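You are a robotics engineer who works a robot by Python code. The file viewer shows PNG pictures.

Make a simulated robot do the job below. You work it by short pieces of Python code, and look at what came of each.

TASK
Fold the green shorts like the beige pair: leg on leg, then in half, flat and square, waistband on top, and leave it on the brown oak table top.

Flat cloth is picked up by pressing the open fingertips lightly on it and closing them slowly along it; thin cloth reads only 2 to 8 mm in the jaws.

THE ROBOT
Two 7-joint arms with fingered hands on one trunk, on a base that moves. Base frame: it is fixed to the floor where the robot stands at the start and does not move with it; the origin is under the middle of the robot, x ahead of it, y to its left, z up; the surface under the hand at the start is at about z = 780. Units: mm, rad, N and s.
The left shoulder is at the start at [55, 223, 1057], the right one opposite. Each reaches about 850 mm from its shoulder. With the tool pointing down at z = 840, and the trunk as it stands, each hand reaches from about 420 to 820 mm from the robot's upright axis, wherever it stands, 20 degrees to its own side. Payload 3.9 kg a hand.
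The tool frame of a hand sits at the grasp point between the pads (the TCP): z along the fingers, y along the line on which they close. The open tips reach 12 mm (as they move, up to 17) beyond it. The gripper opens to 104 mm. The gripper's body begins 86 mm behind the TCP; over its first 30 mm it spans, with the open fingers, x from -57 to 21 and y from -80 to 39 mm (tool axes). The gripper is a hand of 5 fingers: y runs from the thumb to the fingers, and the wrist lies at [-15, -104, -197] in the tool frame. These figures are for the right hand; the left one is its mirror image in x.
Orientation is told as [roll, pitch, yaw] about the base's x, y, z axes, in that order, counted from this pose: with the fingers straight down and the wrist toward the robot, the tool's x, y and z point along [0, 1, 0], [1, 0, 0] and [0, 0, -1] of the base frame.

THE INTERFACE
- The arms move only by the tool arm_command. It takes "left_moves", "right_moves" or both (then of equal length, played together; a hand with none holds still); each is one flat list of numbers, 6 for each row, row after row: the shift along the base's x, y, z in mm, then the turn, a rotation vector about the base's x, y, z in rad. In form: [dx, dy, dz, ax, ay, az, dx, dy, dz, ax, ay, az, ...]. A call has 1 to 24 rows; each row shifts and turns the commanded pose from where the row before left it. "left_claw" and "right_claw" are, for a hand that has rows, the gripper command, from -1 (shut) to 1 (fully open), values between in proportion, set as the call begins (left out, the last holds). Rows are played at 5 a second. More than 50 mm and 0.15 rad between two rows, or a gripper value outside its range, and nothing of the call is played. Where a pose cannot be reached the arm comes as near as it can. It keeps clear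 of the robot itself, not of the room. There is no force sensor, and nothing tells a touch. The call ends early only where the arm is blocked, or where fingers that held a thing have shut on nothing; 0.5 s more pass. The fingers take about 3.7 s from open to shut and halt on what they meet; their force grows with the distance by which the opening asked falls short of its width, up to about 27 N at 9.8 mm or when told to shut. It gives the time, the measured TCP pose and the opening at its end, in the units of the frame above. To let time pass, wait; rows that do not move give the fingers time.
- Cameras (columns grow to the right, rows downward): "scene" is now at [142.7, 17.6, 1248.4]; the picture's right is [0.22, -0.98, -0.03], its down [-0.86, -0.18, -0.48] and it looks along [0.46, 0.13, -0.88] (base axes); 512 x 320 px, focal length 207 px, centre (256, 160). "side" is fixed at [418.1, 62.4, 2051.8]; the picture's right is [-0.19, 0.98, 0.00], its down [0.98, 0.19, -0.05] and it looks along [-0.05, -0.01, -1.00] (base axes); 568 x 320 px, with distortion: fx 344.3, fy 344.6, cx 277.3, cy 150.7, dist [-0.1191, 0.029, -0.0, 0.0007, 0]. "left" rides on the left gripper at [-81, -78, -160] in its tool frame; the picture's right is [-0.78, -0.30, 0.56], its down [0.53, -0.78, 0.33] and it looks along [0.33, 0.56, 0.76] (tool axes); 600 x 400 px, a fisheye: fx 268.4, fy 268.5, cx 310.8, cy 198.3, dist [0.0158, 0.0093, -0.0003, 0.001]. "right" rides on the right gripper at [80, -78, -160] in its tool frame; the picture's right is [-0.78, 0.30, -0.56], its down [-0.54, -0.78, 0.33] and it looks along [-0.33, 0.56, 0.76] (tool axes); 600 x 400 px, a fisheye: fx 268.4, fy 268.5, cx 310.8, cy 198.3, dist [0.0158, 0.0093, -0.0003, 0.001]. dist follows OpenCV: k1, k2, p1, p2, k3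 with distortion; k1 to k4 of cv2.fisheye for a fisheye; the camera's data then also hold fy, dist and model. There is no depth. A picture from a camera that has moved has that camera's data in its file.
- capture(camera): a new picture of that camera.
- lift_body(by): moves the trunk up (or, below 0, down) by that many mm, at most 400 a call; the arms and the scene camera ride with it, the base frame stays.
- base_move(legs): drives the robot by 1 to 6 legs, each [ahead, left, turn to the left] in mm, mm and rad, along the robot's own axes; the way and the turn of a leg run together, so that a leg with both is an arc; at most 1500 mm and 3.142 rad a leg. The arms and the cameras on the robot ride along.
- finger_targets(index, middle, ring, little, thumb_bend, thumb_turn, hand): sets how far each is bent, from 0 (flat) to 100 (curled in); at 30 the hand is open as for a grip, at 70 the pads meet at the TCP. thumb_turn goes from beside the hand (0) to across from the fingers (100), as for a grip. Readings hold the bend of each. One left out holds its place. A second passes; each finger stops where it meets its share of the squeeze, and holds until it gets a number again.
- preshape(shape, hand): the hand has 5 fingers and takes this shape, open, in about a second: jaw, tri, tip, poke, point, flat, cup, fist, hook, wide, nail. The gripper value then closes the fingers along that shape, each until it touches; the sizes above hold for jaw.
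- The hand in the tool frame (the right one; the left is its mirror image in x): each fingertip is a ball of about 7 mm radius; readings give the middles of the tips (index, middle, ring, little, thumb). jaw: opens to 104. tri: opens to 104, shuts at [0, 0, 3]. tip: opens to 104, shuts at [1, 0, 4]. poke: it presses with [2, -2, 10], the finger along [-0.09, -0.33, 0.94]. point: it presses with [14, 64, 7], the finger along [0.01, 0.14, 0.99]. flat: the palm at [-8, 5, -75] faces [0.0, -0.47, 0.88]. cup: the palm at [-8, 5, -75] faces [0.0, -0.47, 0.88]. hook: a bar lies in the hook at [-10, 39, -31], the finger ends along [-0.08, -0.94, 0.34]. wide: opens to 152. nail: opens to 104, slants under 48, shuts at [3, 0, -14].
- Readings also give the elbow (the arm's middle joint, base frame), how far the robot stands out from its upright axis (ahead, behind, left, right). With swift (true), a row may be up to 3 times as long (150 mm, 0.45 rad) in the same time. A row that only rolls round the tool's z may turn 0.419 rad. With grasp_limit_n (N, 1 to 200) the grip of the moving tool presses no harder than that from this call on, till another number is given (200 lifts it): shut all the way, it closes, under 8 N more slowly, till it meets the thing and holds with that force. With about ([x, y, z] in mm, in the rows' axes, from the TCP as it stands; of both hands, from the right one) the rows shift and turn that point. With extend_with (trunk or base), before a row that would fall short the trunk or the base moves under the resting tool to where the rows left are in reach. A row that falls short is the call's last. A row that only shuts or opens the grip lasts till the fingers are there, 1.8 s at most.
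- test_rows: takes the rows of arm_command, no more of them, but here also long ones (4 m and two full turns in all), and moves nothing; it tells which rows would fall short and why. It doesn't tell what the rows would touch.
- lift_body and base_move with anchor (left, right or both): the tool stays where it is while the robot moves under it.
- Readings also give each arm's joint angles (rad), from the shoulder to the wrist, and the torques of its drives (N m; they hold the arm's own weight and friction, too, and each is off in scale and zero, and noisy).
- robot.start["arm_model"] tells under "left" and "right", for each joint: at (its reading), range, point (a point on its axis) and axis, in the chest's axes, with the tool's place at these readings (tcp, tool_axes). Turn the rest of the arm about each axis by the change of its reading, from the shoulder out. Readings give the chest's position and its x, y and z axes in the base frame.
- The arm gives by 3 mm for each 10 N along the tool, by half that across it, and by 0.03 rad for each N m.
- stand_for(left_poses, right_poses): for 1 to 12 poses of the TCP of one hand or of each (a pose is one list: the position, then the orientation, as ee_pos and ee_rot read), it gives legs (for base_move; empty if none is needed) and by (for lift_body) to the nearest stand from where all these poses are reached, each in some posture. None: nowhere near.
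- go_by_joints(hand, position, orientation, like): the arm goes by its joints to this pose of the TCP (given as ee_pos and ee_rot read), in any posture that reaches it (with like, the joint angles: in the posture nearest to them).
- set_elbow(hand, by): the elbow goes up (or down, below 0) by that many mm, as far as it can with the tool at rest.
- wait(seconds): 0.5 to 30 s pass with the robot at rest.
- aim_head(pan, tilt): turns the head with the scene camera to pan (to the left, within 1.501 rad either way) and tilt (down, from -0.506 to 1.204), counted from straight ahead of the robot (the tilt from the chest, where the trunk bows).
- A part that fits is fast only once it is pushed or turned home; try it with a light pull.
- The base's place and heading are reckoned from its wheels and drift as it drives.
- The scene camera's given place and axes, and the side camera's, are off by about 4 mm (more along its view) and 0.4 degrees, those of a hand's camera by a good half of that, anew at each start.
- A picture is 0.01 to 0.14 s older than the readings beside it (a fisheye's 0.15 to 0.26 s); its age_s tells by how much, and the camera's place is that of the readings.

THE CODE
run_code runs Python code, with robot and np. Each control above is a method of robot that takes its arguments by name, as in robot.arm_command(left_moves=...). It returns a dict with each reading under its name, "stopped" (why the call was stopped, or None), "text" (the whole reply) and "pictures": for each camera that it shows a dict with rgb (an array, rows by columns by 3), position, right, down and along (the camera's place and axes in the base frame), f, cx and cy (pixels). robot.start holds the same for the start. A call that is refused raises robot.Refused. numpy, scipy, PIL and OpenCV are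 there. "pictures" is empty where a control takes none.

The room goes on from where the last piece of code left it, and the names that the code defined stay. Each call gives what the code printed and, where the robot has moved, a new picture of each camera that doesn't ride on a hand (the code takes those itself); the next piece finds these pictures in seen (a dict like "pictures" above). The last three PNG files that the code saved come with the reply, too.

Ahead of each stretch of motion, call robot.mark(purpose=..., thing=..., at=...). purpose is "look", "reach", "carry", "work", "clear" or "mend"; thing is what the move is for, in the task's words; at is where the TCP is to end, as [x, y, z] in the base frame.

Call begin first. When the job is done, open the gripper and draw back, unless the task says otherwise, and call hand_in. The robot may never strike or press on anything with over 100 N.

Request:
begin()

```text
The code runs in /workdir/runs/start0.
t: 0.0
left_ee_pos: [485.2, 325.7, 1019.2]
left_ee_rot: [-0.002, 0.002, 0.0]
left_gripper_width: 103.7
left_shape: jaw
left_bend: [30.0, 30.0, 30.0, 30.0, 30.0, 97.0]
left_fingertips: [[-5.9, 58.1, 3.2], [11.5, 58.3, 4.3], [27.9, 60.1, 0.0], [42.6, 56.6, -18.7], [0.6, -58.7, 1.9]]
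left_joint angles: [1.525, 1.136, -0.752, 1.981, 1.281, -1.712, 0.682]
left_joint torques: [11.65, 1.77, 6.4, 0.6, -0.53, 0.64, -0.02]
left_elbow: [205.0, 515.0, 1041.0]
right_ee_pos: [551.8, -174.3, 999.8]
right_ee_rot: [0.0, 0.002, -0.002]
right_gripper_width: 103.7
right_shape: jaw
right_bend: [30.0, 30.0, 30.0, 30.0, 30.0, 97.0]
right_fingertips: [[6.3, 57.6, 3.4], [-10.5, 58.7, 4.0], [-27.4, 59.3, 0.0], [-43.1, 57.6, -19.1], [0.3, -58.6, 1.8]]
right_joint angles: [1.625, 0.681, -0.963, 1.831, -2.101, 1.772, -2.224]
right_joint torques: [15.43, -0.3, 6.08, -0.39, -0.78, -0.47, 0.07]
right_elbow: [320.0, -416.0, 1041.0]
trunk travel left (down, up): [-181.0, 211.0]
robot x, y, heading: [1.6, -2.3, 0.001]
stands out: [630.0, 420.0, 590.0, 490.0]
chest position: [17.8, 0.8, 1062.9]
chest axes: [[0.9871, -0.0001, -0.1599], [0.0, 1.0, -0.0007], [0.1599, 0.0007, 0.9871]]
head pan, tilt: [0.223, 0.915]
at 0 s; pictures: scene, side
```

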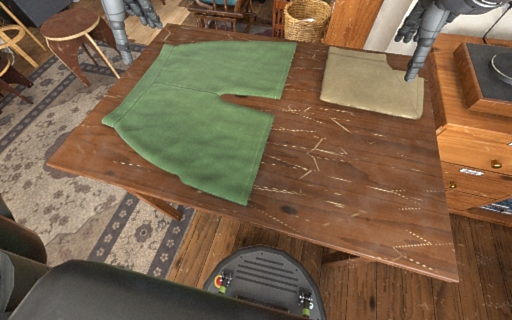

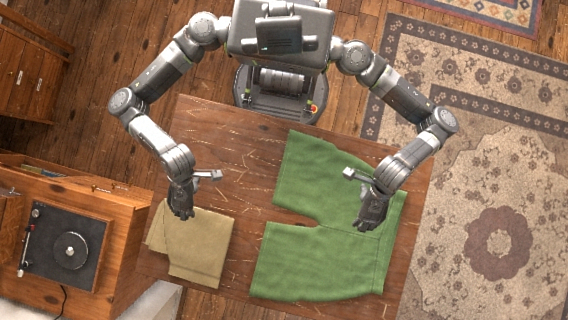

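```python
import cv2, os, json
from PIL import Image
print(os.getcwd(), os.listdir('.'))
st=robot.start
print([k for k in st.keys()])
for k,p in st['pictures'].items():
    print(k,{a:b for a,b in p.items() if a!='rgb'})
def save(p,name,s=3):
    im=Image.fromarray(p['rgb'] if isinstance(p,dict) else p); im=im.resize((int(im.width*s),int(im.height*s)),Image.LANCZOS); im.save(name)
P0=dict(st['pictures'])
for c in ['left','right']:
    r=robot.capture(camera=c); P0[c]=r['pictures'][c]
    print(c,{a:b for a,b in P0[c].items() if a!='rgb'})
save(P0['scene'],'scene0.png');save(P0['side'],'side0.png');save(P0['left'],'left0.png',2);save(P0['right'],'right0.png',2)
print(st['arm_model'])
```

```text
/workdir/runs/start0 ['now.json', '.link', '.new', '.mark', '.shown', 'printed.txt', 'pics']
['stopped', 'text', 't', 'left_ee_pos', 'left_ee_rot', 'left_gripper_width', 'left_shape', 'left_bend', 'left_fingertips', 'left_joint angles', 'left_joint torques', 'left_elbow', 'right_ee_pos', 'right_ee_rot', 'right_gripper_width', 'right_shape', 'right_bend', 'right_fingertips', 'right_joint angles', 'right_joint torques', 'right_elbow', 'trunk travel left (down, up)', 'robot x, y, heading', 'stands out', 'chest position', 'chest axes', 'head pan, tilt', 'pictures', 'arm_model']
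scene {'position': array([ 142.7,   17.6, 1248.4]), 'right': array([ 0.2183, -0.9753, -0.0347]), 'down': array([-0.86  , -0.1755, -0.4791]), 'along': array([ 0.4612,  0.1344, -0.8771]), 'f': 207.4, 'cx': 256.0, 'cy': 160.0, 'age_s': 0.025}
right {'position': array([ 474.4,  -93.6, 1158.8]), 'right': array([ 0.2967, -0.775 ,  0.558 ]), 'down': array([-0.7772, -0.5355, -0.3304]), 'along': array([ 0.5549, -0.3357, -0.7612]), 'f': 268.4, 'cx': 310.8, 'cy': 198.3, 'fy': 268.5, 'dist': array([ 0.0158,  0.0093, -0.0003,  0.001 ]), 'model': 'fisheye', 'age_s': 0.2}
left {'position': array([ 407.2,  245.7, 1178.8]), 'right': array([-0.2957, -0.778 , -0.5542]), 'down': array([-0.7777,  0.5329, -0.3333]), 'along': array([ 0.5548,  0.3324, -0.7627]), 'f': 268.4, 'cx': 310.8, 'cy': 198.3, 'fy': 268.5, 'dist': array([ 0.0158,  0.0093, -0.0003,  0.001 ]), 'model': 'fisheye', 'age_s': 0.176}
side {'position': array([ 418.1,   62.4, 2051.8]), 'right': array([-0.1862,  0.9825,  0.    ]), 'down': array([ 0.9814,  0.186 , -0.0477]), 'along': array([-0.0469, -0.0089, -0.9989]), 'f': 344.3, 'cx': 277.3, 'cy': 150.7, 'fy': 344.6, 'dist': array([-0.1191,  0.029 , -0.    ,  0.0007,  0.    ]), 'model': 'radial', 'age_s': 0.037}
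left {'position': array([ 407.2,  245.7, 1178.8]), 'right': array([-0.2957, -0.778 , -0.5542]), 'down': array([-0.7777,  0.5329, -0.3333]), 'along': array([ 0.5548,  0.3324, -0.7627]), 'f': 268.4, 'cx': 310.8, 'cy': 198.3, 'fy': 268.5, 'dist': array([ 0.0158,  0.0093, -0.0003,  0.001 ]), 'model': 'fisheye', 'age_s': 0.176}
right {'position': array([ 474.4,  -93.6, 1158.8]), 'right': array([ 0.2967, -0.775 ,  0.558 ]), 'down': array([-0.7772, -0.5355, -0.3304]), 'along': array([ 0.5549, -0.3357, -0.7612]), 'f': 268.4, 'cx': 310.8, 'cy': 198.3, 'fy': 268.5, 'dist': array([ 0.0158,  0.0093, -0.0003,  0.001 ]), 'model': 'fisheye', 'age_s': 0.2}
{'left': {'at': [1.52524, 1.13708, -0.75136, 1.98025, 1.28072, -1.71147, 0.68277], 'range': [[-1.15192, 2.96706], [-0.40143, 2.56563], [-2.56563, 2.56563], [0.03491, 2.51327], [-2.86234, 2.86234], [-2.00713, 2.00713], [-3.00197, 3.00197]], 'point': [[37.9, 152.8, 0.5], [37.9, 222.3, 0.6], [79.2, 311.5, -1.2], [188.4, 513.8, 8.8], [242.9, 467.7, 77.1], [331.3, 339.2, 211.1], [371.1, 339.2, 173.1]], 'axis': [[0.0001, -1.0, -0.0007], [0.0437, -0.0007, 0.999], [-0.4198, -0.9074, 0.0177], [0.6326, -0.3066, -0.7112], [-0.4299, 0.6249, -0.6517], [-0.4364, -0.7757, -0.4559], [-0.7224, 0.0, 0.6915]], 'slides': [False, False, False, False, False, False, False], 'tcp': [466.1, 324.2, 33.2], 'tool_axes': [[0.0001, 1.0, 0.0001], [0.987, -0.0001, 0.1607], [0.1607, 0.0001, -0.987]]}, 'right': {'at': [1.62455, 0.68068, -0.96272, 1.83102, -2.10155, 1.77168, -2.22268], 'range': [[-1.15192, 2.96706], [-0.40143, 2.56563], [-2.56563, 2.56563], [0.03491, 2.51327], [-2.86234, 2.86234], [-2.00713, 2.00713], [-3.00197, 3.00197]], 'point': [[37.9, -154.3, 0.3], [37.9, -223.8, 0.2], [114.2, -285.7, 4.4], [301.8, -417.2, 26.2], [345.3, -350.8, 85.1], [400.3, -190.8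, 202.0], [440.1, -190.8, 164.0]], 'axis': [[0.0001, -1.0, -0.0007], [0.0556, 0.0007, -0.9985], [0.776, -0.6293, 0.0427], [-0.4045, -0.4446, 0.7992], [0.2679, 0.7779, 0.5684], [-0.5493, 0.608, -0.5732], [0.7221, 0.0002, -0.6918]], 'slides': [False, False, False, False, False, False, False], 'tcp': [535.1, -175.7, 24.1], 'tool_axes': [[0.0009, 1.0, 0.0013], [0.9871, -0.0011, 0.1604], [0.1604, 0.0011, -0.9871]]}}
at 0 s; pictures: side0.png, left0.png, right0.png
```

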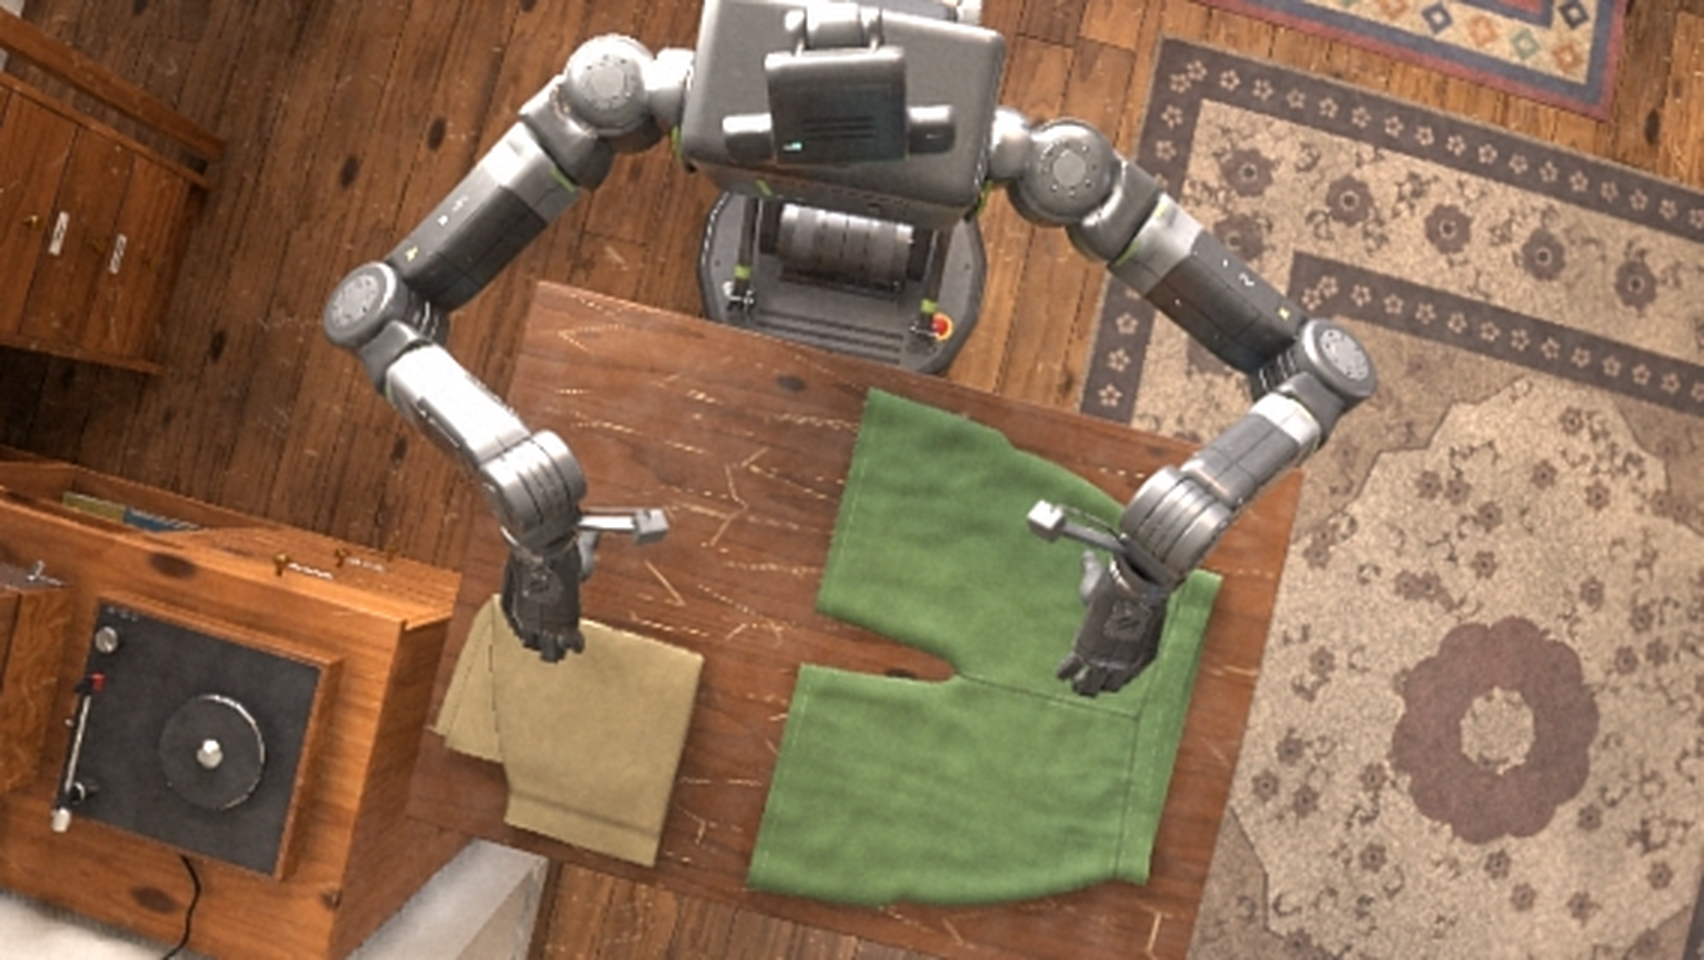

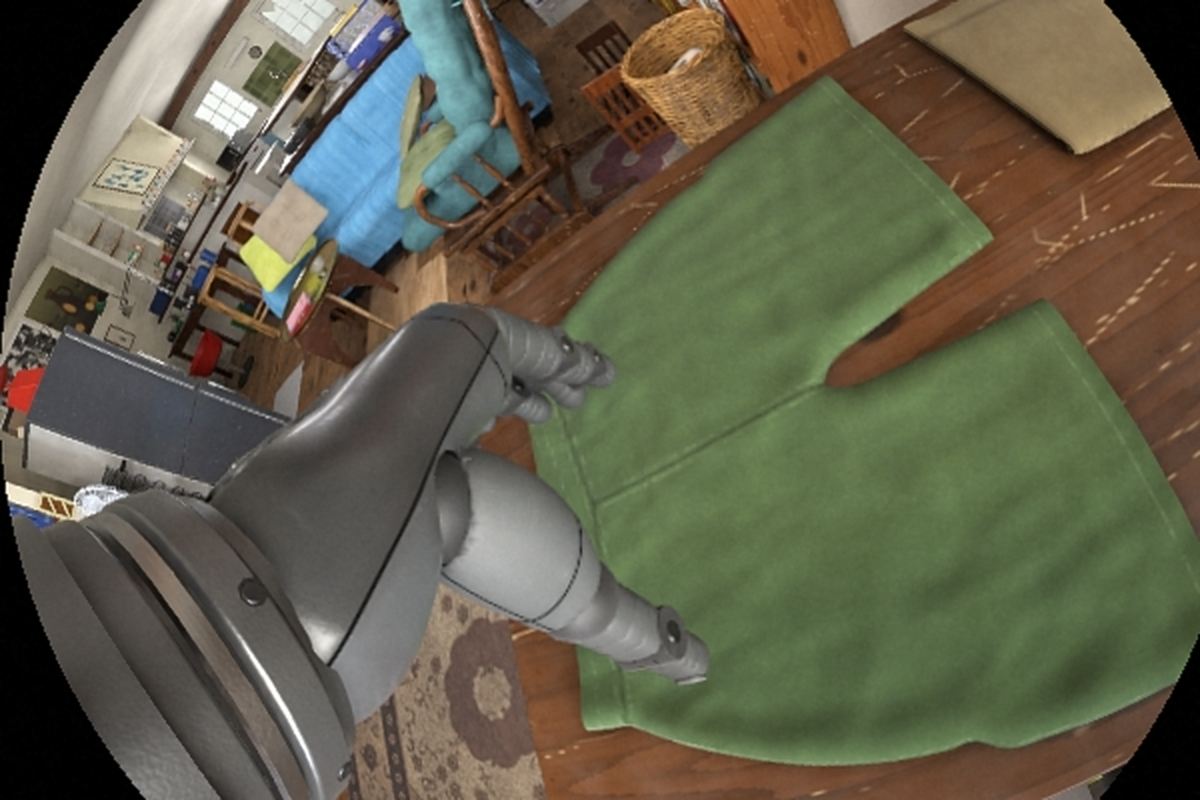

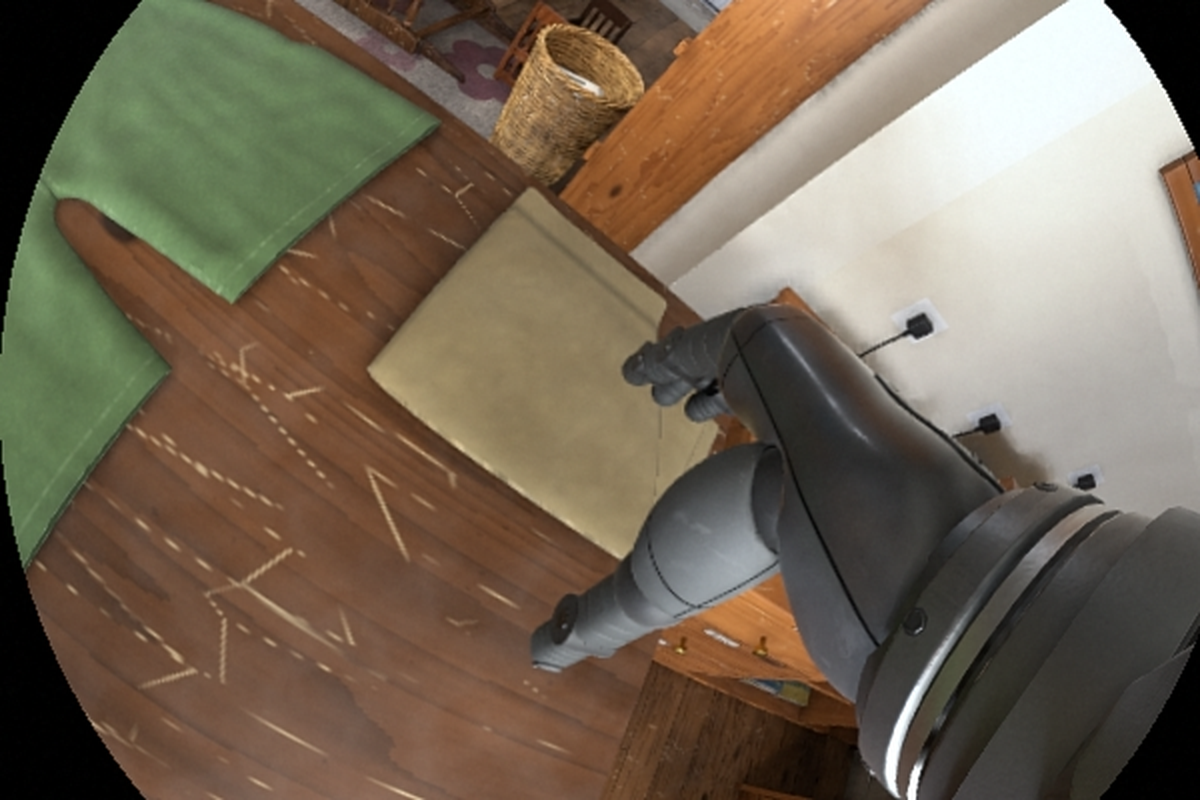

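```python
from scipy.spatial.transform import Rotation as Rot
def proj(p,X):
    X=np.asarray(X,float); d=X-p['position']
    x=d@p['right']; y=d@p['down']; z=d@p['along']
    m=p.get('model'); fy=p.get('fy',p['f'])
    if m=='fisheye':
        r=np.hypot(x,y); th=np.arctan2(r,z); k=p['dist']
        td=th*(1+k[0]*th**2+k[1]*th**4+k[2]*th**6+k[3]*th**8)
        u=td*x/np.maximum(r,1e-9); v=td*y/np.maximum(r,1e-9)
    else:
        z=np.maximum(z,1e-3)
        u=x/z; v=y/z
        if m is not None:
            k=p['dist']; r2=u*u+v*v; s=1+k[0]*r2+k[1]*r2**2+k[4]*r2**3
            u,v=u*s+2*k[2]*u*v+k[3]*(r2+2*u*u), v*s+k[2]*(r2+2*v*v)+2*k[3]*u*v
    return np.stack([p['cx']+p['f']*u,p['cy']+fy*v],-1)
def ray(p,uv):
    m=p.get('model'); fy=p.get('fy',p['f'])
    K=np.array([[p['f'],0,p['cx']],[0,fy,p['cy']],[0,0,1.]])
    pt=np.array([[uv]],float)
    if m=='fisheye': n=cv2.fisheye.undistortPoints(pt,K,np.array(p['dist'],float))[0,0]
    elif m is not None: n=cv2.undistortPoints(pt,K,np.array(p['dist'],float))[0,0]
    else: n=np.array([(uv[0]-p['cx'])/p['f'],(uv[1]-p['cy'])/fy])
    d=n[0]*p['right']+n[1]*p['down']+p['along']; return d/np.linalg.norm(d)
def hit(p,uv,z=780):
    d=ray(p,uv); return p['position']+d*(z-p['position'][2])/d[2]
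def tri(obs):
    A=np.zeros((3,3));b=np.zeros(3)
    for p,uv in obs:
        d=ray(p,uv); M=np.eye(3)-np.outer(d,d); A+=M; b+=M@p['position']
    X=np.linalg.solve(A,b); return X,[np.round(proj(p,X)-uv,1) for p,uv in obs]
def top(p,z=782,xr=(200,950),yr=(-520,650),s=1.2,grid=True):
    # image: up = +x, left = +y
    H=int((xr[1]-xr[0])*s);W=int((yr[1]-yr[0])*s)
    xs=xr[1]-(np.arange(H)+.5)/s; ys=yr[1]-(np.arange(W)+.5)/s
    Y,X=np.meshgrid(ys,xs); uv=proj(p,np.stack([X,Y,np.full_like(X,z)],-1)).astype(np.float32)
    im=cv2.remap(p['rgb'],uv[...,0],uv[...,1],cv2.INTER_CUBIC).copy()
    if grid:
        ov=im.copy()
        for x in range(int(np.ceil(xr[0]/50)*50),xr[1],50):
            r=int((xr[1]-x)*s); cv2.line(ov,(0,r),(W,r),(255,255,255),1)
        for y in range(int(np.ceil(yr[0]/50)*50),yr[1],50):
            c=int((yr[1]-y)*s); cv2.line(ov,(c,0),(c,H),(255,255,255),1)
        im=cv2.addWeighted(im,.8,ov,.2,0)
        for x in range(int(np.ceil(xr[0]/50)*50),xr[1],50):
            cv2.putText(im,str(x),(2,int((xr[1]-x)*s)-2),0,.4,(255,255,0),1)
        for y in range(int(np.ceil(yr[0]/50)*50),yr[1],50):
            cv2.putText(im,str(y),(int((yr[1]-y)*s)+2,12),0,.4,(255,255,0),1)
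    return im
for c in ['side','scene','left']:
    Image.fromarray(top(P0[c])).save(f'top_{c}.png')
```

```text
at 0 s; pictures: top_side.png, top_scene.png, top_left.png
```

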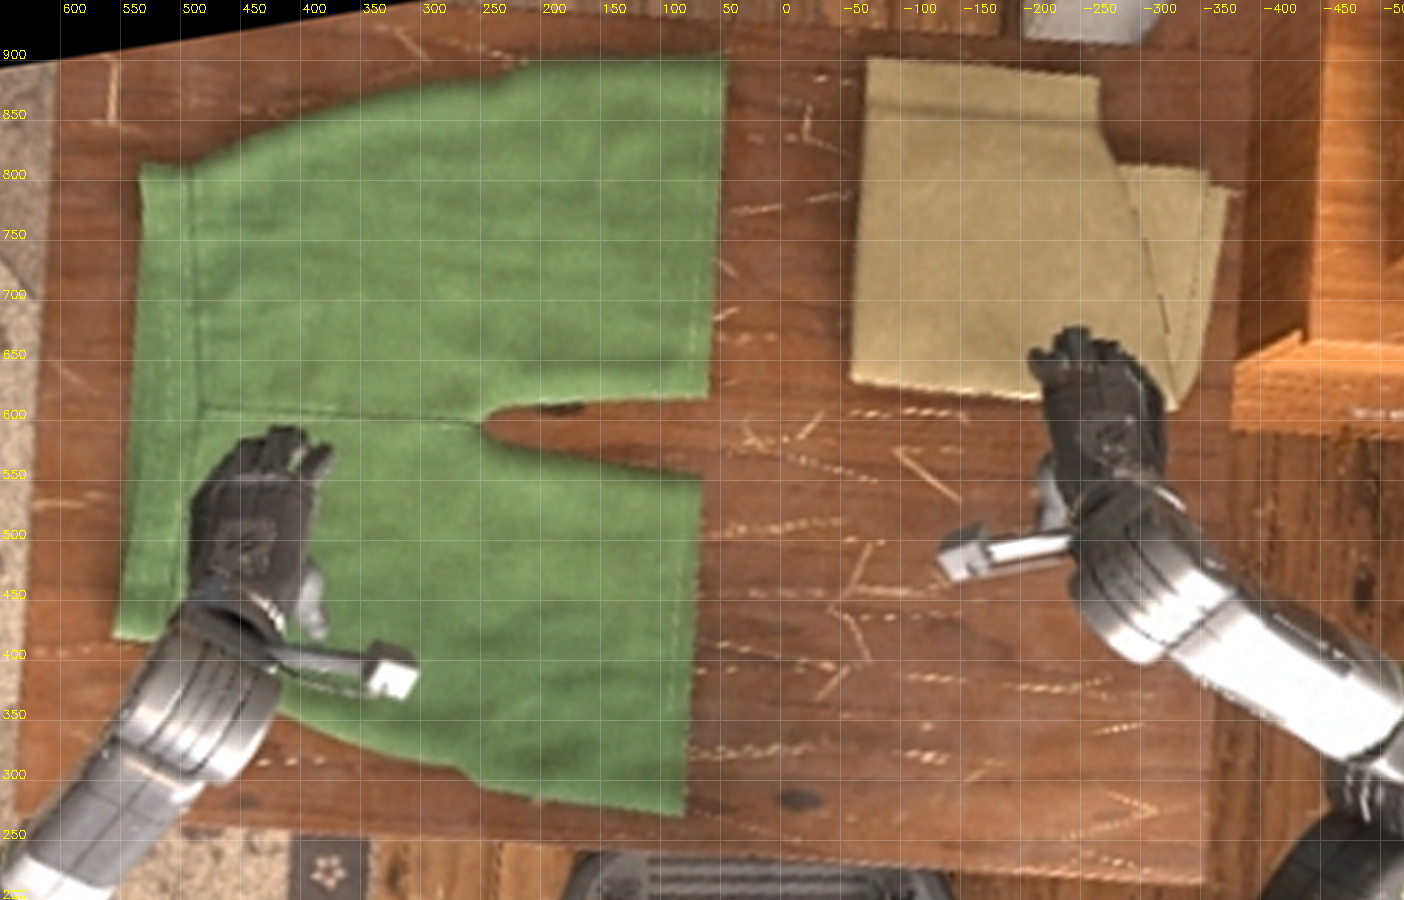

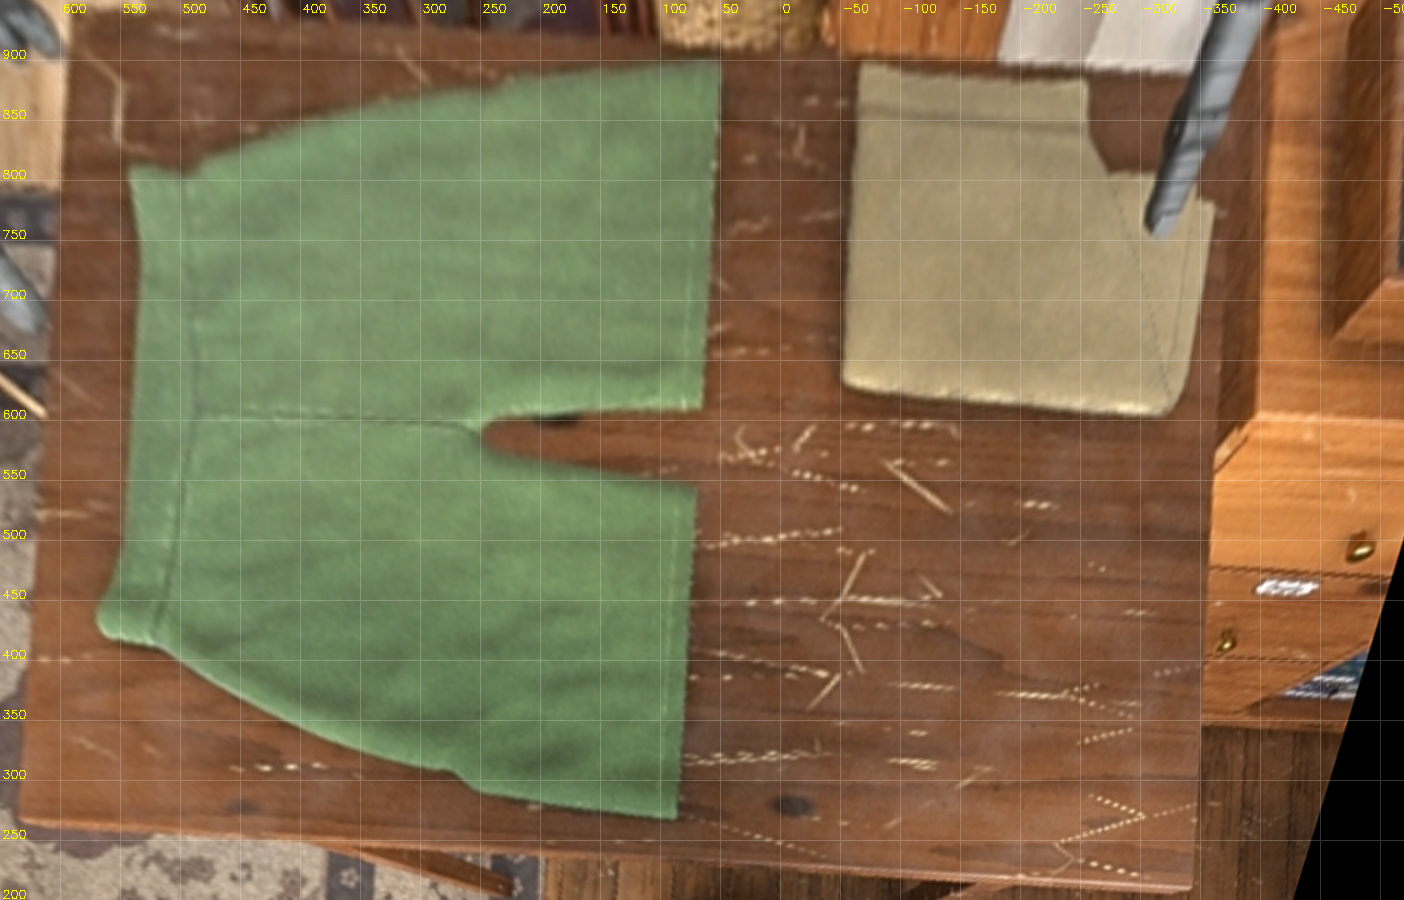

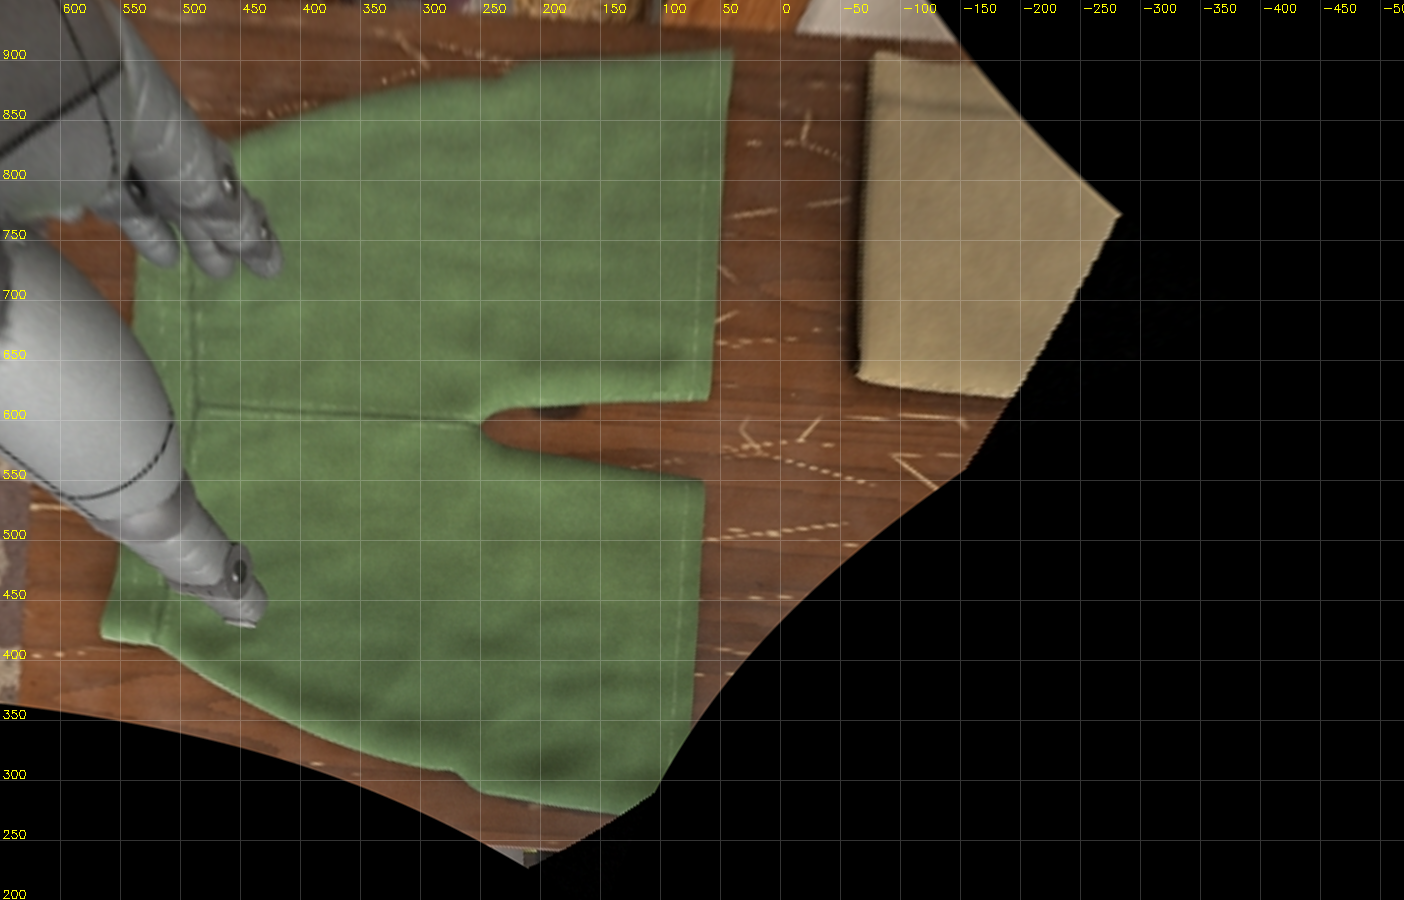

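```python
sc=P0['scene']; sd=P0['side']
save(sc['rgb'][150:320,90:400],'crop_legs.png',4)
save(sc,'scene0.png',3)
for uv in [(180,219),(176,212),(128,192),(325,262),(350,255),(322,250)]:
    print(uv,np.round(hit(sc,uv,0)))
for uv in [(700/3,260/3),(985/3,270/3),(900/3,372/3)]:
    print('base',np.round(hit(sd,uv,250)))
Image.fromarray(np.hstack([top(P0[c],z=790,xr=(580,940),yr=(-420,-20),s=1.6) for c in ['side','scene','right']])).save('beige.png')
try:
    r=robot.stand_for(left_poses=[[800,505,792,0,0,0]],right_poses=[[885,80,792,0,0,0]]); print(r['text'])
    r=robot.stand_for(left_poses=[[430,525,800,0,-0.7,0]],right_poses=[[290,110,800,0,-0.7,0]]); print(r['text'])
    r=robot.stand_for(left_poses=[[800,505,792,0,0,0],[430,525,800,0,0,0]],right_poses=[[885,80,792,0,0,0],[290,110,800,0,0,0]]); print(r['text'])
except Exception as e: print(e)
```

```text
(180, 219) [313. 569.   0.]
(176, 212) [347. 610.  -0.]
(128, 192) [403. 970.   0.]
(325, 262) [ 266. -289.    0.]
(350, 255) [ 329. -418.    0.]
(322, 250) [ 322. -270.    0.]
base [  42. -247.  250.]
base [-34. 253. 250.]
base [173. 138. 250.]
legs: [[225.0, 225.0, 0.0], [0.0, 0.0, 0.262]]
by: 100.0
legs: []
by: 100.0
legs: None
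by: None
at 0 s; pictures: scene, side, crop_legs.png, scene0.png, beige.png
```

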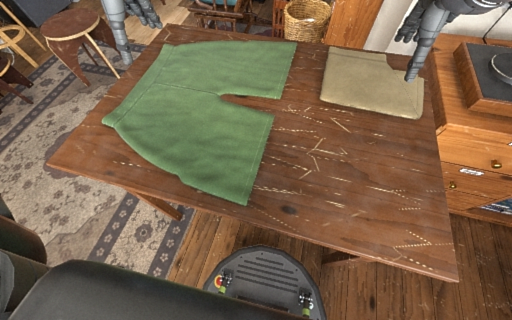

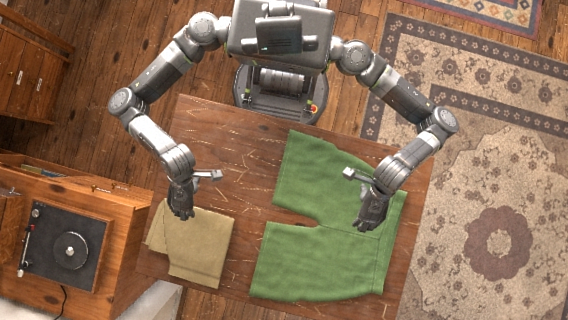

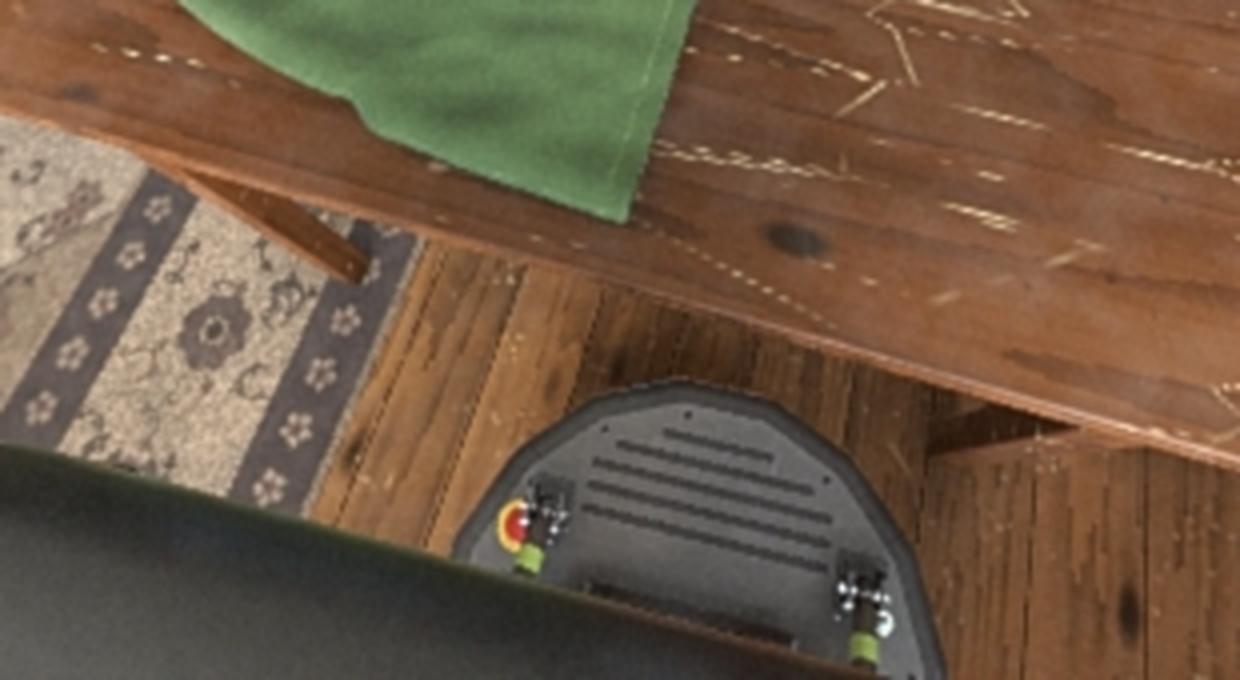

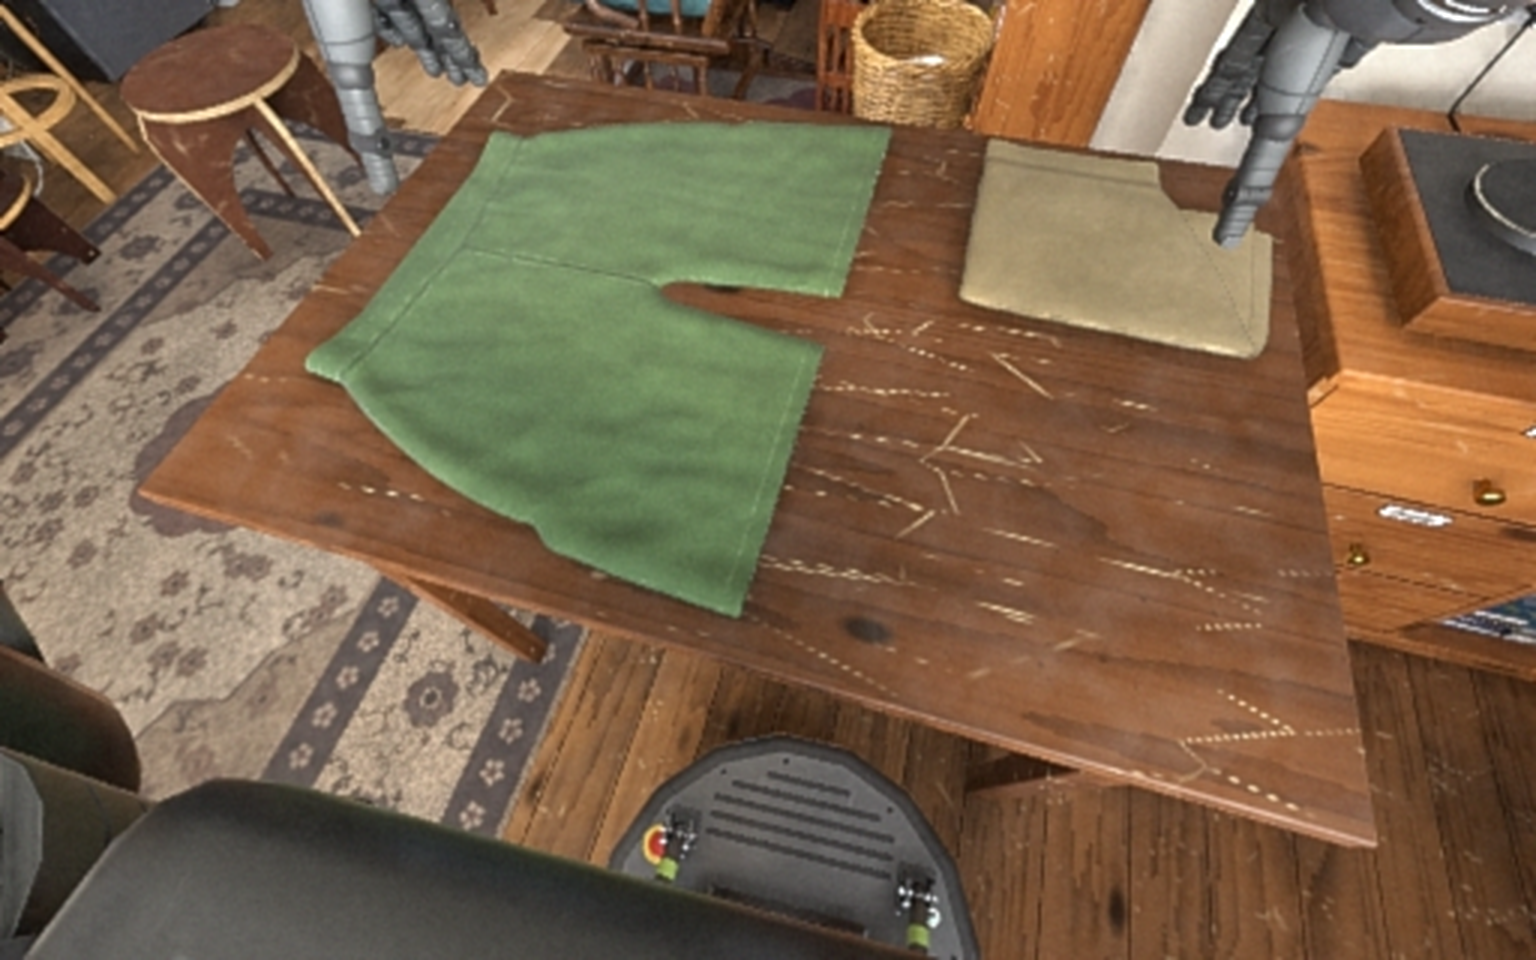

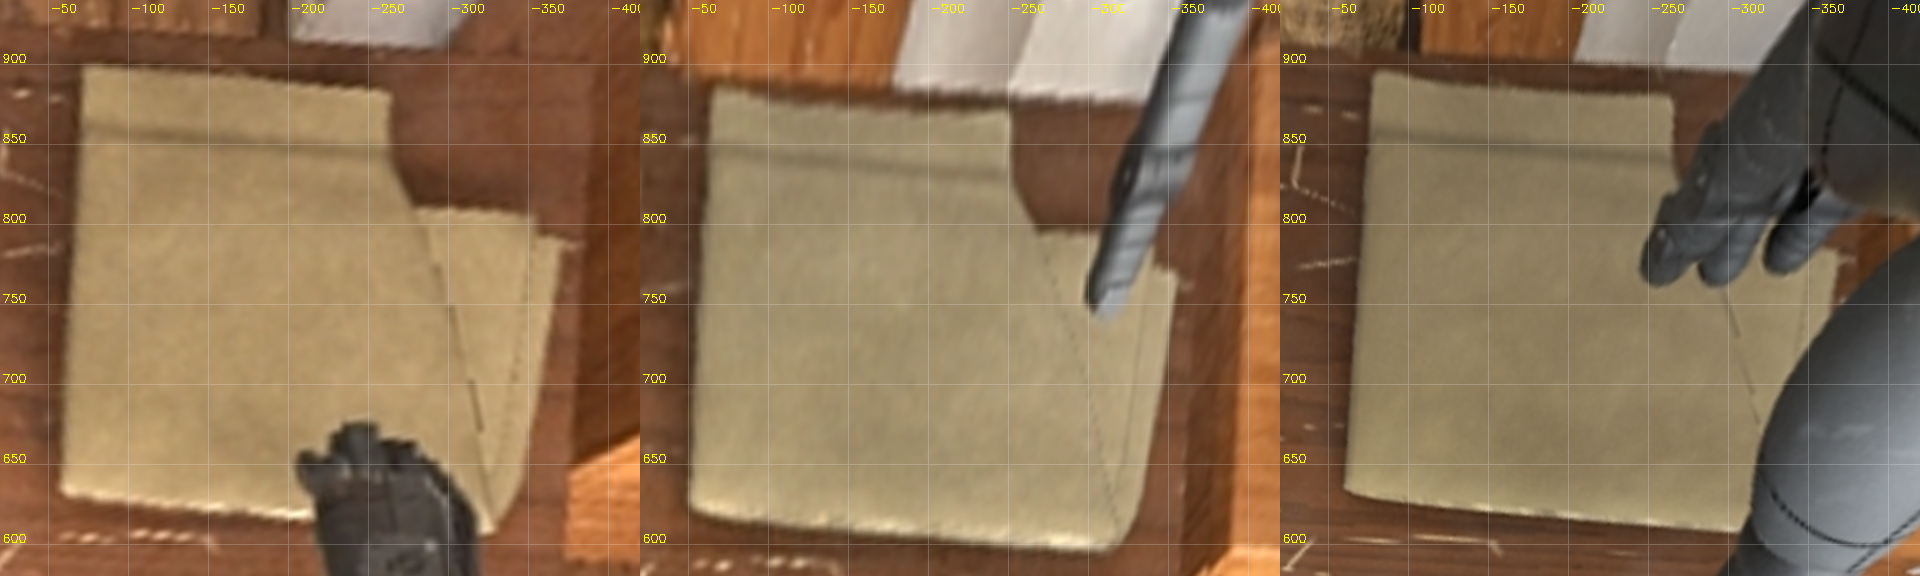

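```python
for uv in [(75,260),(130,268),(200,288),(256,302),(320,318)]:
    print(uv,np.round(hit(sc,uv,780)),np.round(hit(sc,uv,1000)),np.round(hit(sc,uv,1100)))
save(sd['rgb'][0:140,200:360],'robot_top.png',7)
# table features triangulated for the height
T={c:top(P0[c],z=780,grid=False,s=1.0) for c in P0}
def tp(c,x,y,z=782): return proj(P0[c],np.array([x,y,z]))
def px2(u,v,s=1.2,xr=(200,950),yr=(-520,650)): return xr[1]-v/s, yr[1]-u/s
feats={'crotch':{'side':(481,428),'scene':(481,433),'left':(481,428)},
 'heminner_near':{'side':(702,480),'scene':(696,488),'left':(704,481)},
 'heminner_far':{'side':(709,397),'scene':(704,408),'left':(710,400)},
 'hem_far':{'side':(727,57),'scene':(721,60),'left':(734,47)},
 'hem_near':{'side':(685,816),'scene':(677,819)},
 'scratch':{'side':(895,449),'scene':(885,462),'left':(893,455)},
 'waist_near':{'side':(113,636),'scene':(100,634),'left':(101,636)},
 'waist_far':{'side':(140,163),'scene':(128,166)},
 'tablecorner':{'side':(1207,882),'scene':(1191,887)}}
for k,f in feats.items():
    X,res=tri([(P0[c],tp(c,*px2(*uv))) for c,uv in f.items()]); print(k,np.round(X,1),res)
AM=st['arm_model']
def fk(hand,q):
    m=AM[hand]; R=np.eye(3); t=np.zeros(3); pts=[]
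    for i in range(7):
        a=np.array(m['axis'][i]); p=np.array(m['point'][i]); Ri=Rot.from_rotvec(a/np.linalg.norm(a)*(q[i]-m['at'][i])).as_matrix()
        pts.append(R@p+t)
        t=R@(p-Ri@p)+t; R=R@Ri
    return R@np.array(m['tcp'])+t, R@np.array(m['tool_axes']).T, np.array(pts)
R0=np.array([[0,1,0],[1,0,0],[0,0,-1.]]).T
def Rof(rpy): return Rot.from_euler('xyz',rpy).as_matrix()@R0
for x in [740,770,800,830]:
    r=robot.test_rows(right_moves=[x-551.8,-215+174.3,792-999.8,0,0,0]); print(x,r['text'])
```

```text
(75, 260) [ 80. 409. 780.] [ 110.  225. 1000.] [ 123.  142. 1100.]
(130, 268) [ 92. 287. 780.] [ 116.  160. 1000.] [ 127.  103. 1100.]
(200, 288) [ 91. 134. 780.] [ 115.   79. 1000.] [ 126.   55. 1100.]
(256, 302) [ 93.  23. 780.] [ 116.   21. 1000.] [ 127.   19. 1100.]
(320, 318) [ 95. -95. 780.] [ 118.  -42. 1000.] [ 128.  -18. 1100.]
crotch [593.8 249.9 778.6] [array([0.1, 0. ]), array([ 0.4, -0.3]), array([-0. ,  0.8])]
heminner_near [548.3  66.3 780.8] [array([ 0.4, -0.4]), array([ 1.6, -0.8]), array([-1.1,  1.8])]
heminner_far [617.8  60.1 778.1] [array([ 0.3, -0.5]), array([ 1.4, -0.8]), array([-1.2,  1.5])]
hem_far [899.4  45.3 787.1] [array([ 0.3, -0.3]), array([ 1.2, -1.2]), array([-0.2,  1.8])]
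hem_near [268.7  82.5 781.6] [array([ 0.9, -0.2]), array([ 1.6, -0.2])]
scratch [573.6 -94.3 776.7] [array([ 0.7, -0.7]), array([ 2. , -0.7]), array([-1.7,  1. ])]
waist_near [418.6 555.  791.6] [array([ 0.8, -0.2]), array([ 0.6, -0.7]), array([1.5, 0.2])]
waist_far [811.2 536.9 783.5] [array([ 1.2, -0.5]), array([ 1.3, -0.1])]
tablecorner [ 212.8 -362.3  758.3] [array([0.2, 0.5]), array([1., 1.])]
740 every row is in reach
right fingertips at the last pose, as now bent (base frame): [[797.0, -210.0, 790.0], [798.0, -227.0, 789.0], [798.0, -244.0, 793.0], [796.0, -259.0, 812.0], [680.0, -216.0, 791.0]]
770 every row is in reach
right fingertips at the last pose, as now bent (base frame): [[827.0, -210.0, 790.0], [828.0, -227.0, 789.0], [828.0, -244.0, 793.0], [826.0, -259.0, 812.0], [710.0, -216.0, 791.0]]
800 right hand would fall short: row 1 (row 1: joint 7 at its end (1 is at the shoulder); short by 15.0 mm and 0.0 rad; the last pose is in reach with the trunk moved by -150.0 mm; with extend_with the robot looks for a place from which the rows are in reach)
right fingertips at the last pose, as now bent (base frame): [[857.0, -210.0, 790.0], [858.0, -227.0, 789.0], [858.0, -244.0, 793.0], [856.0, -259.0, 812.0], [740.0, -216.0, 791.0]]
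830 right hand would fall short: row 1 (row 1: joint 7 at its end (1 is at the shoulder); short by 50.0 mm and 0.0 rad; the last pose is in reach with the trunk moved by -100.0 mm; with extend_with the robot looks for a place from which the rows are in reach)
right fingertips at the last pose, as now bent (base frame): [[887.0, -210.0, 790.0], [888.0, -227.0, 789.0], [888.0, -244.0, 793.0], [886.0, -259.0, 812.0], [770.0, -216.0, 791.0]]
at 0 s; pictures: scene, side, robot_top.png
```

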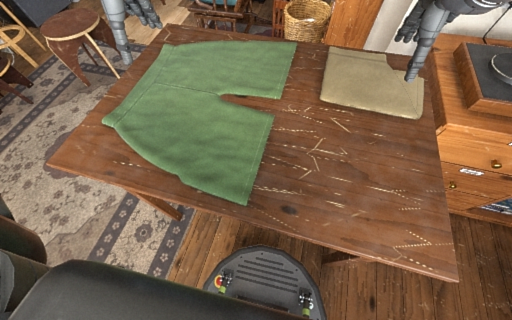

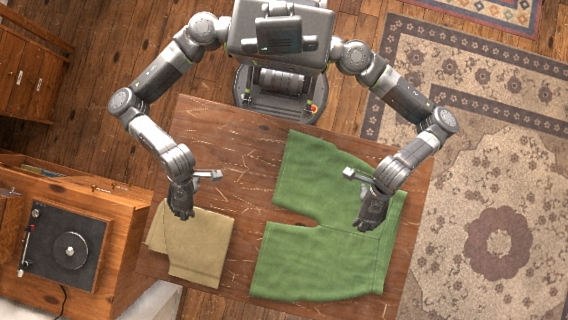

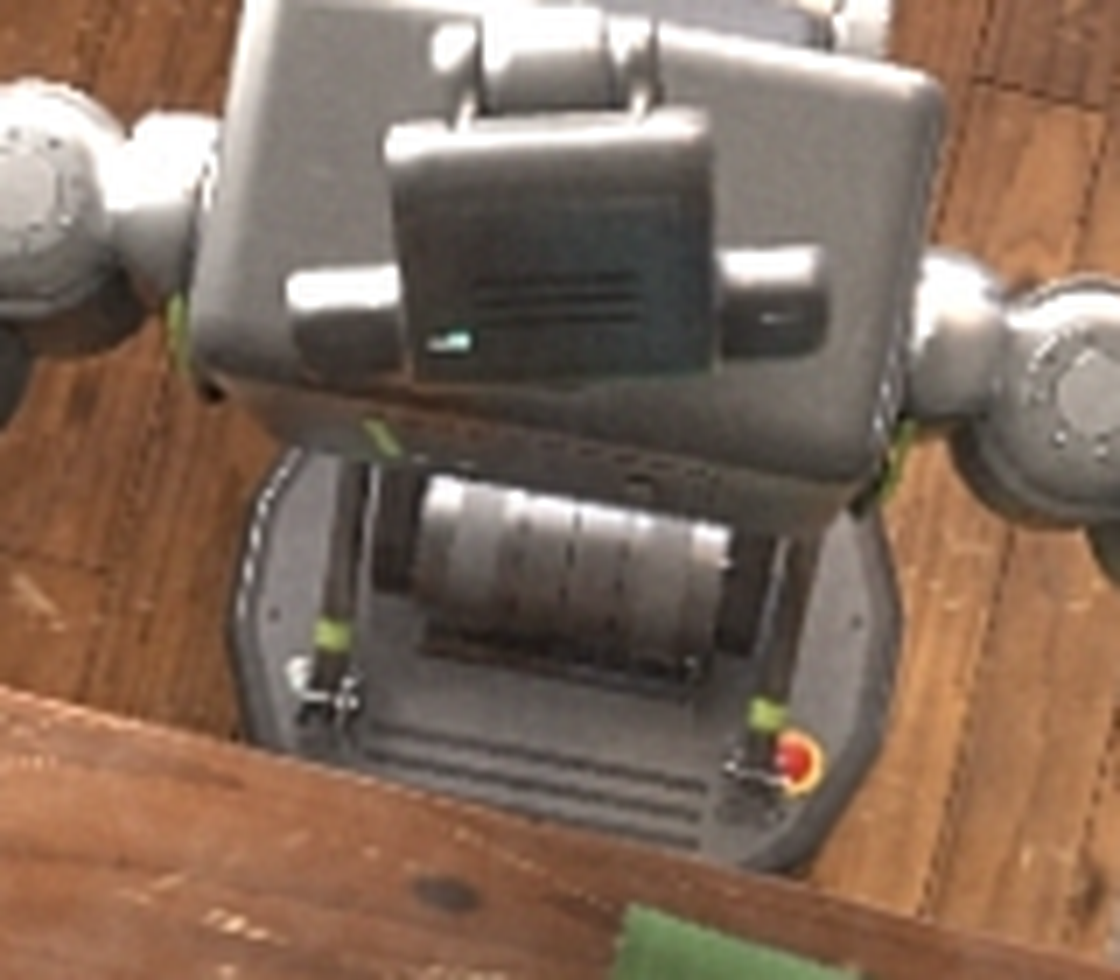

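```python
def pose(r,h): return np.array(r[h+'_ee_pos'],float), Rot.from_euler('xyz',r[h+'_ee_rot'])
def rows_from(p0,R0_,wps):
    out=[];p=np.array(p0,float);R=R0_
    for pw,Rw in wps:
        out+=list(np.array(pw)-p)+list((Rw*R.inv()).as_rotvec()); p=np.array(pw,float);R=Rw
    return [float(v) for v in out]
def E(pitch=0,yaw=0,roll=0): return Rot.from_euler('xyz',[roll,pitch,yaw])
yw=-0.066
for B1,B2 in [((140,270),(-110,270)),((130,280),(-150,280))]:
    b1=np.array([*B1,0]);b2=np.array([*B2,0])
    W={'right':[((885,80,830)-b1,E(0,yw)),((885,80,790)-b1,E(0,yw)),((820,84,940)-b1,E(-.1,yw)),((710,91,1040)-b1,E(-.25,yw)),((400,112,1000)-b2,E(-.5,yw)),((320,117,880)-b2,E(-.65,yw)),((285,120,805)-b2,E(-.7,yw)),((240,123,815)-b2,E(-.7,yw)),((230,123,900)-b2,E(-.6,yw))],
       'left':[((795,505,830)-b1,E(0,yw)),((795,505,790)-b1,E(0,yw)),((770,507,870)-b1,E(-.1,yw)),((735,509,910)-b1,E(-.25,yw)),((470,526,890)-b2,E(-.5,yw)),((445,528,840)-b2,E(-.65,yw)),((430,529,805)-b2,E(-.7,yw)),((385,532,815)-b2,E(-.7,yw)),((375,532,900)-b2,E(-.6,yw))]}
    r=robot.test_rows(left_moves=rows_from(*pose(st,'left'),W['left']),right_moves=rows_from(*pose(st,'right'),W['right'])); print(B1,B2,r['text'])
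for uv in [(258,246),(235,252),(290,255),(208,280),(322,300)]:
    print(np.round(hit(sc,uv,200)),np.round(hit(sc,uv,100)))
```

```text
(140, 270) (-110, 270) right hand would fall short: row 6, 7, 8, 9 (row 6: joint 4, 5 at its end (1 is at the shoulder); short by 83.0 mm and 0.087 rad; the last pose is in reach with the trunk moved by 150.0 mm; with extend_with the robot looks for a place from which the rows are in reach)
left fingertips at the last pose, as now bent (base frame): [[533.0, 252.0, 932.0], [535.0, 269.0, 932.0], [535.0, 286.0, 935.0], [523.0, 302.0, 949.0], [437.0, 264.0, 866.0]]
right fingertips at the last pose, as now bent (base frame): [[389.0, -145.0, 931.0], [389.0, -162.0, 931.0], [386.0, -179.0, 934.0], [372.0, -193.0, 949.0], [291.0, -145.0, 866.0]]
(130, 280) (-150, 280) right hand would fall short: row 6, 7, 8, 9 (row 6: joint 3, 4, 5 at its end (1 is at the shoulder); short by 25.0 mm and 0.035 rad; the last pose is in reach with the trunk moved by 100.0 mm; with extend_with the robot looks for a place from which the rows are in reach)
left fingertips at the last pose, as now bent (base frame): [[573.0, 242.0, 932.0], [575.0, 259.0, 932.0], [575.0, 276.0, 935.0], [563.0, 292.0, 949.0], [477.0, 254.0, 866.0]]
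right fingertips at the last pose, as now bent (base frame): [[429.0, -155.0, 931.0], [429.0, -172.0, 931.0], [426.0, -189.0, 934.0], [412.0, -203.0, 949.0], [331.0, -155.0, 866.0]]
[247.  68. 200.] [257.  73. 100.]
[198. 168. 200.] [204. 182. 100.]
[241. -83. 200.] [250. -93. 100.]
[ 63. 254. 200.] [ 56. 277. 100.]
[ 100. -237.  200.] [  95. -261.  100.]
at 0 s; pictures: scene, side
```

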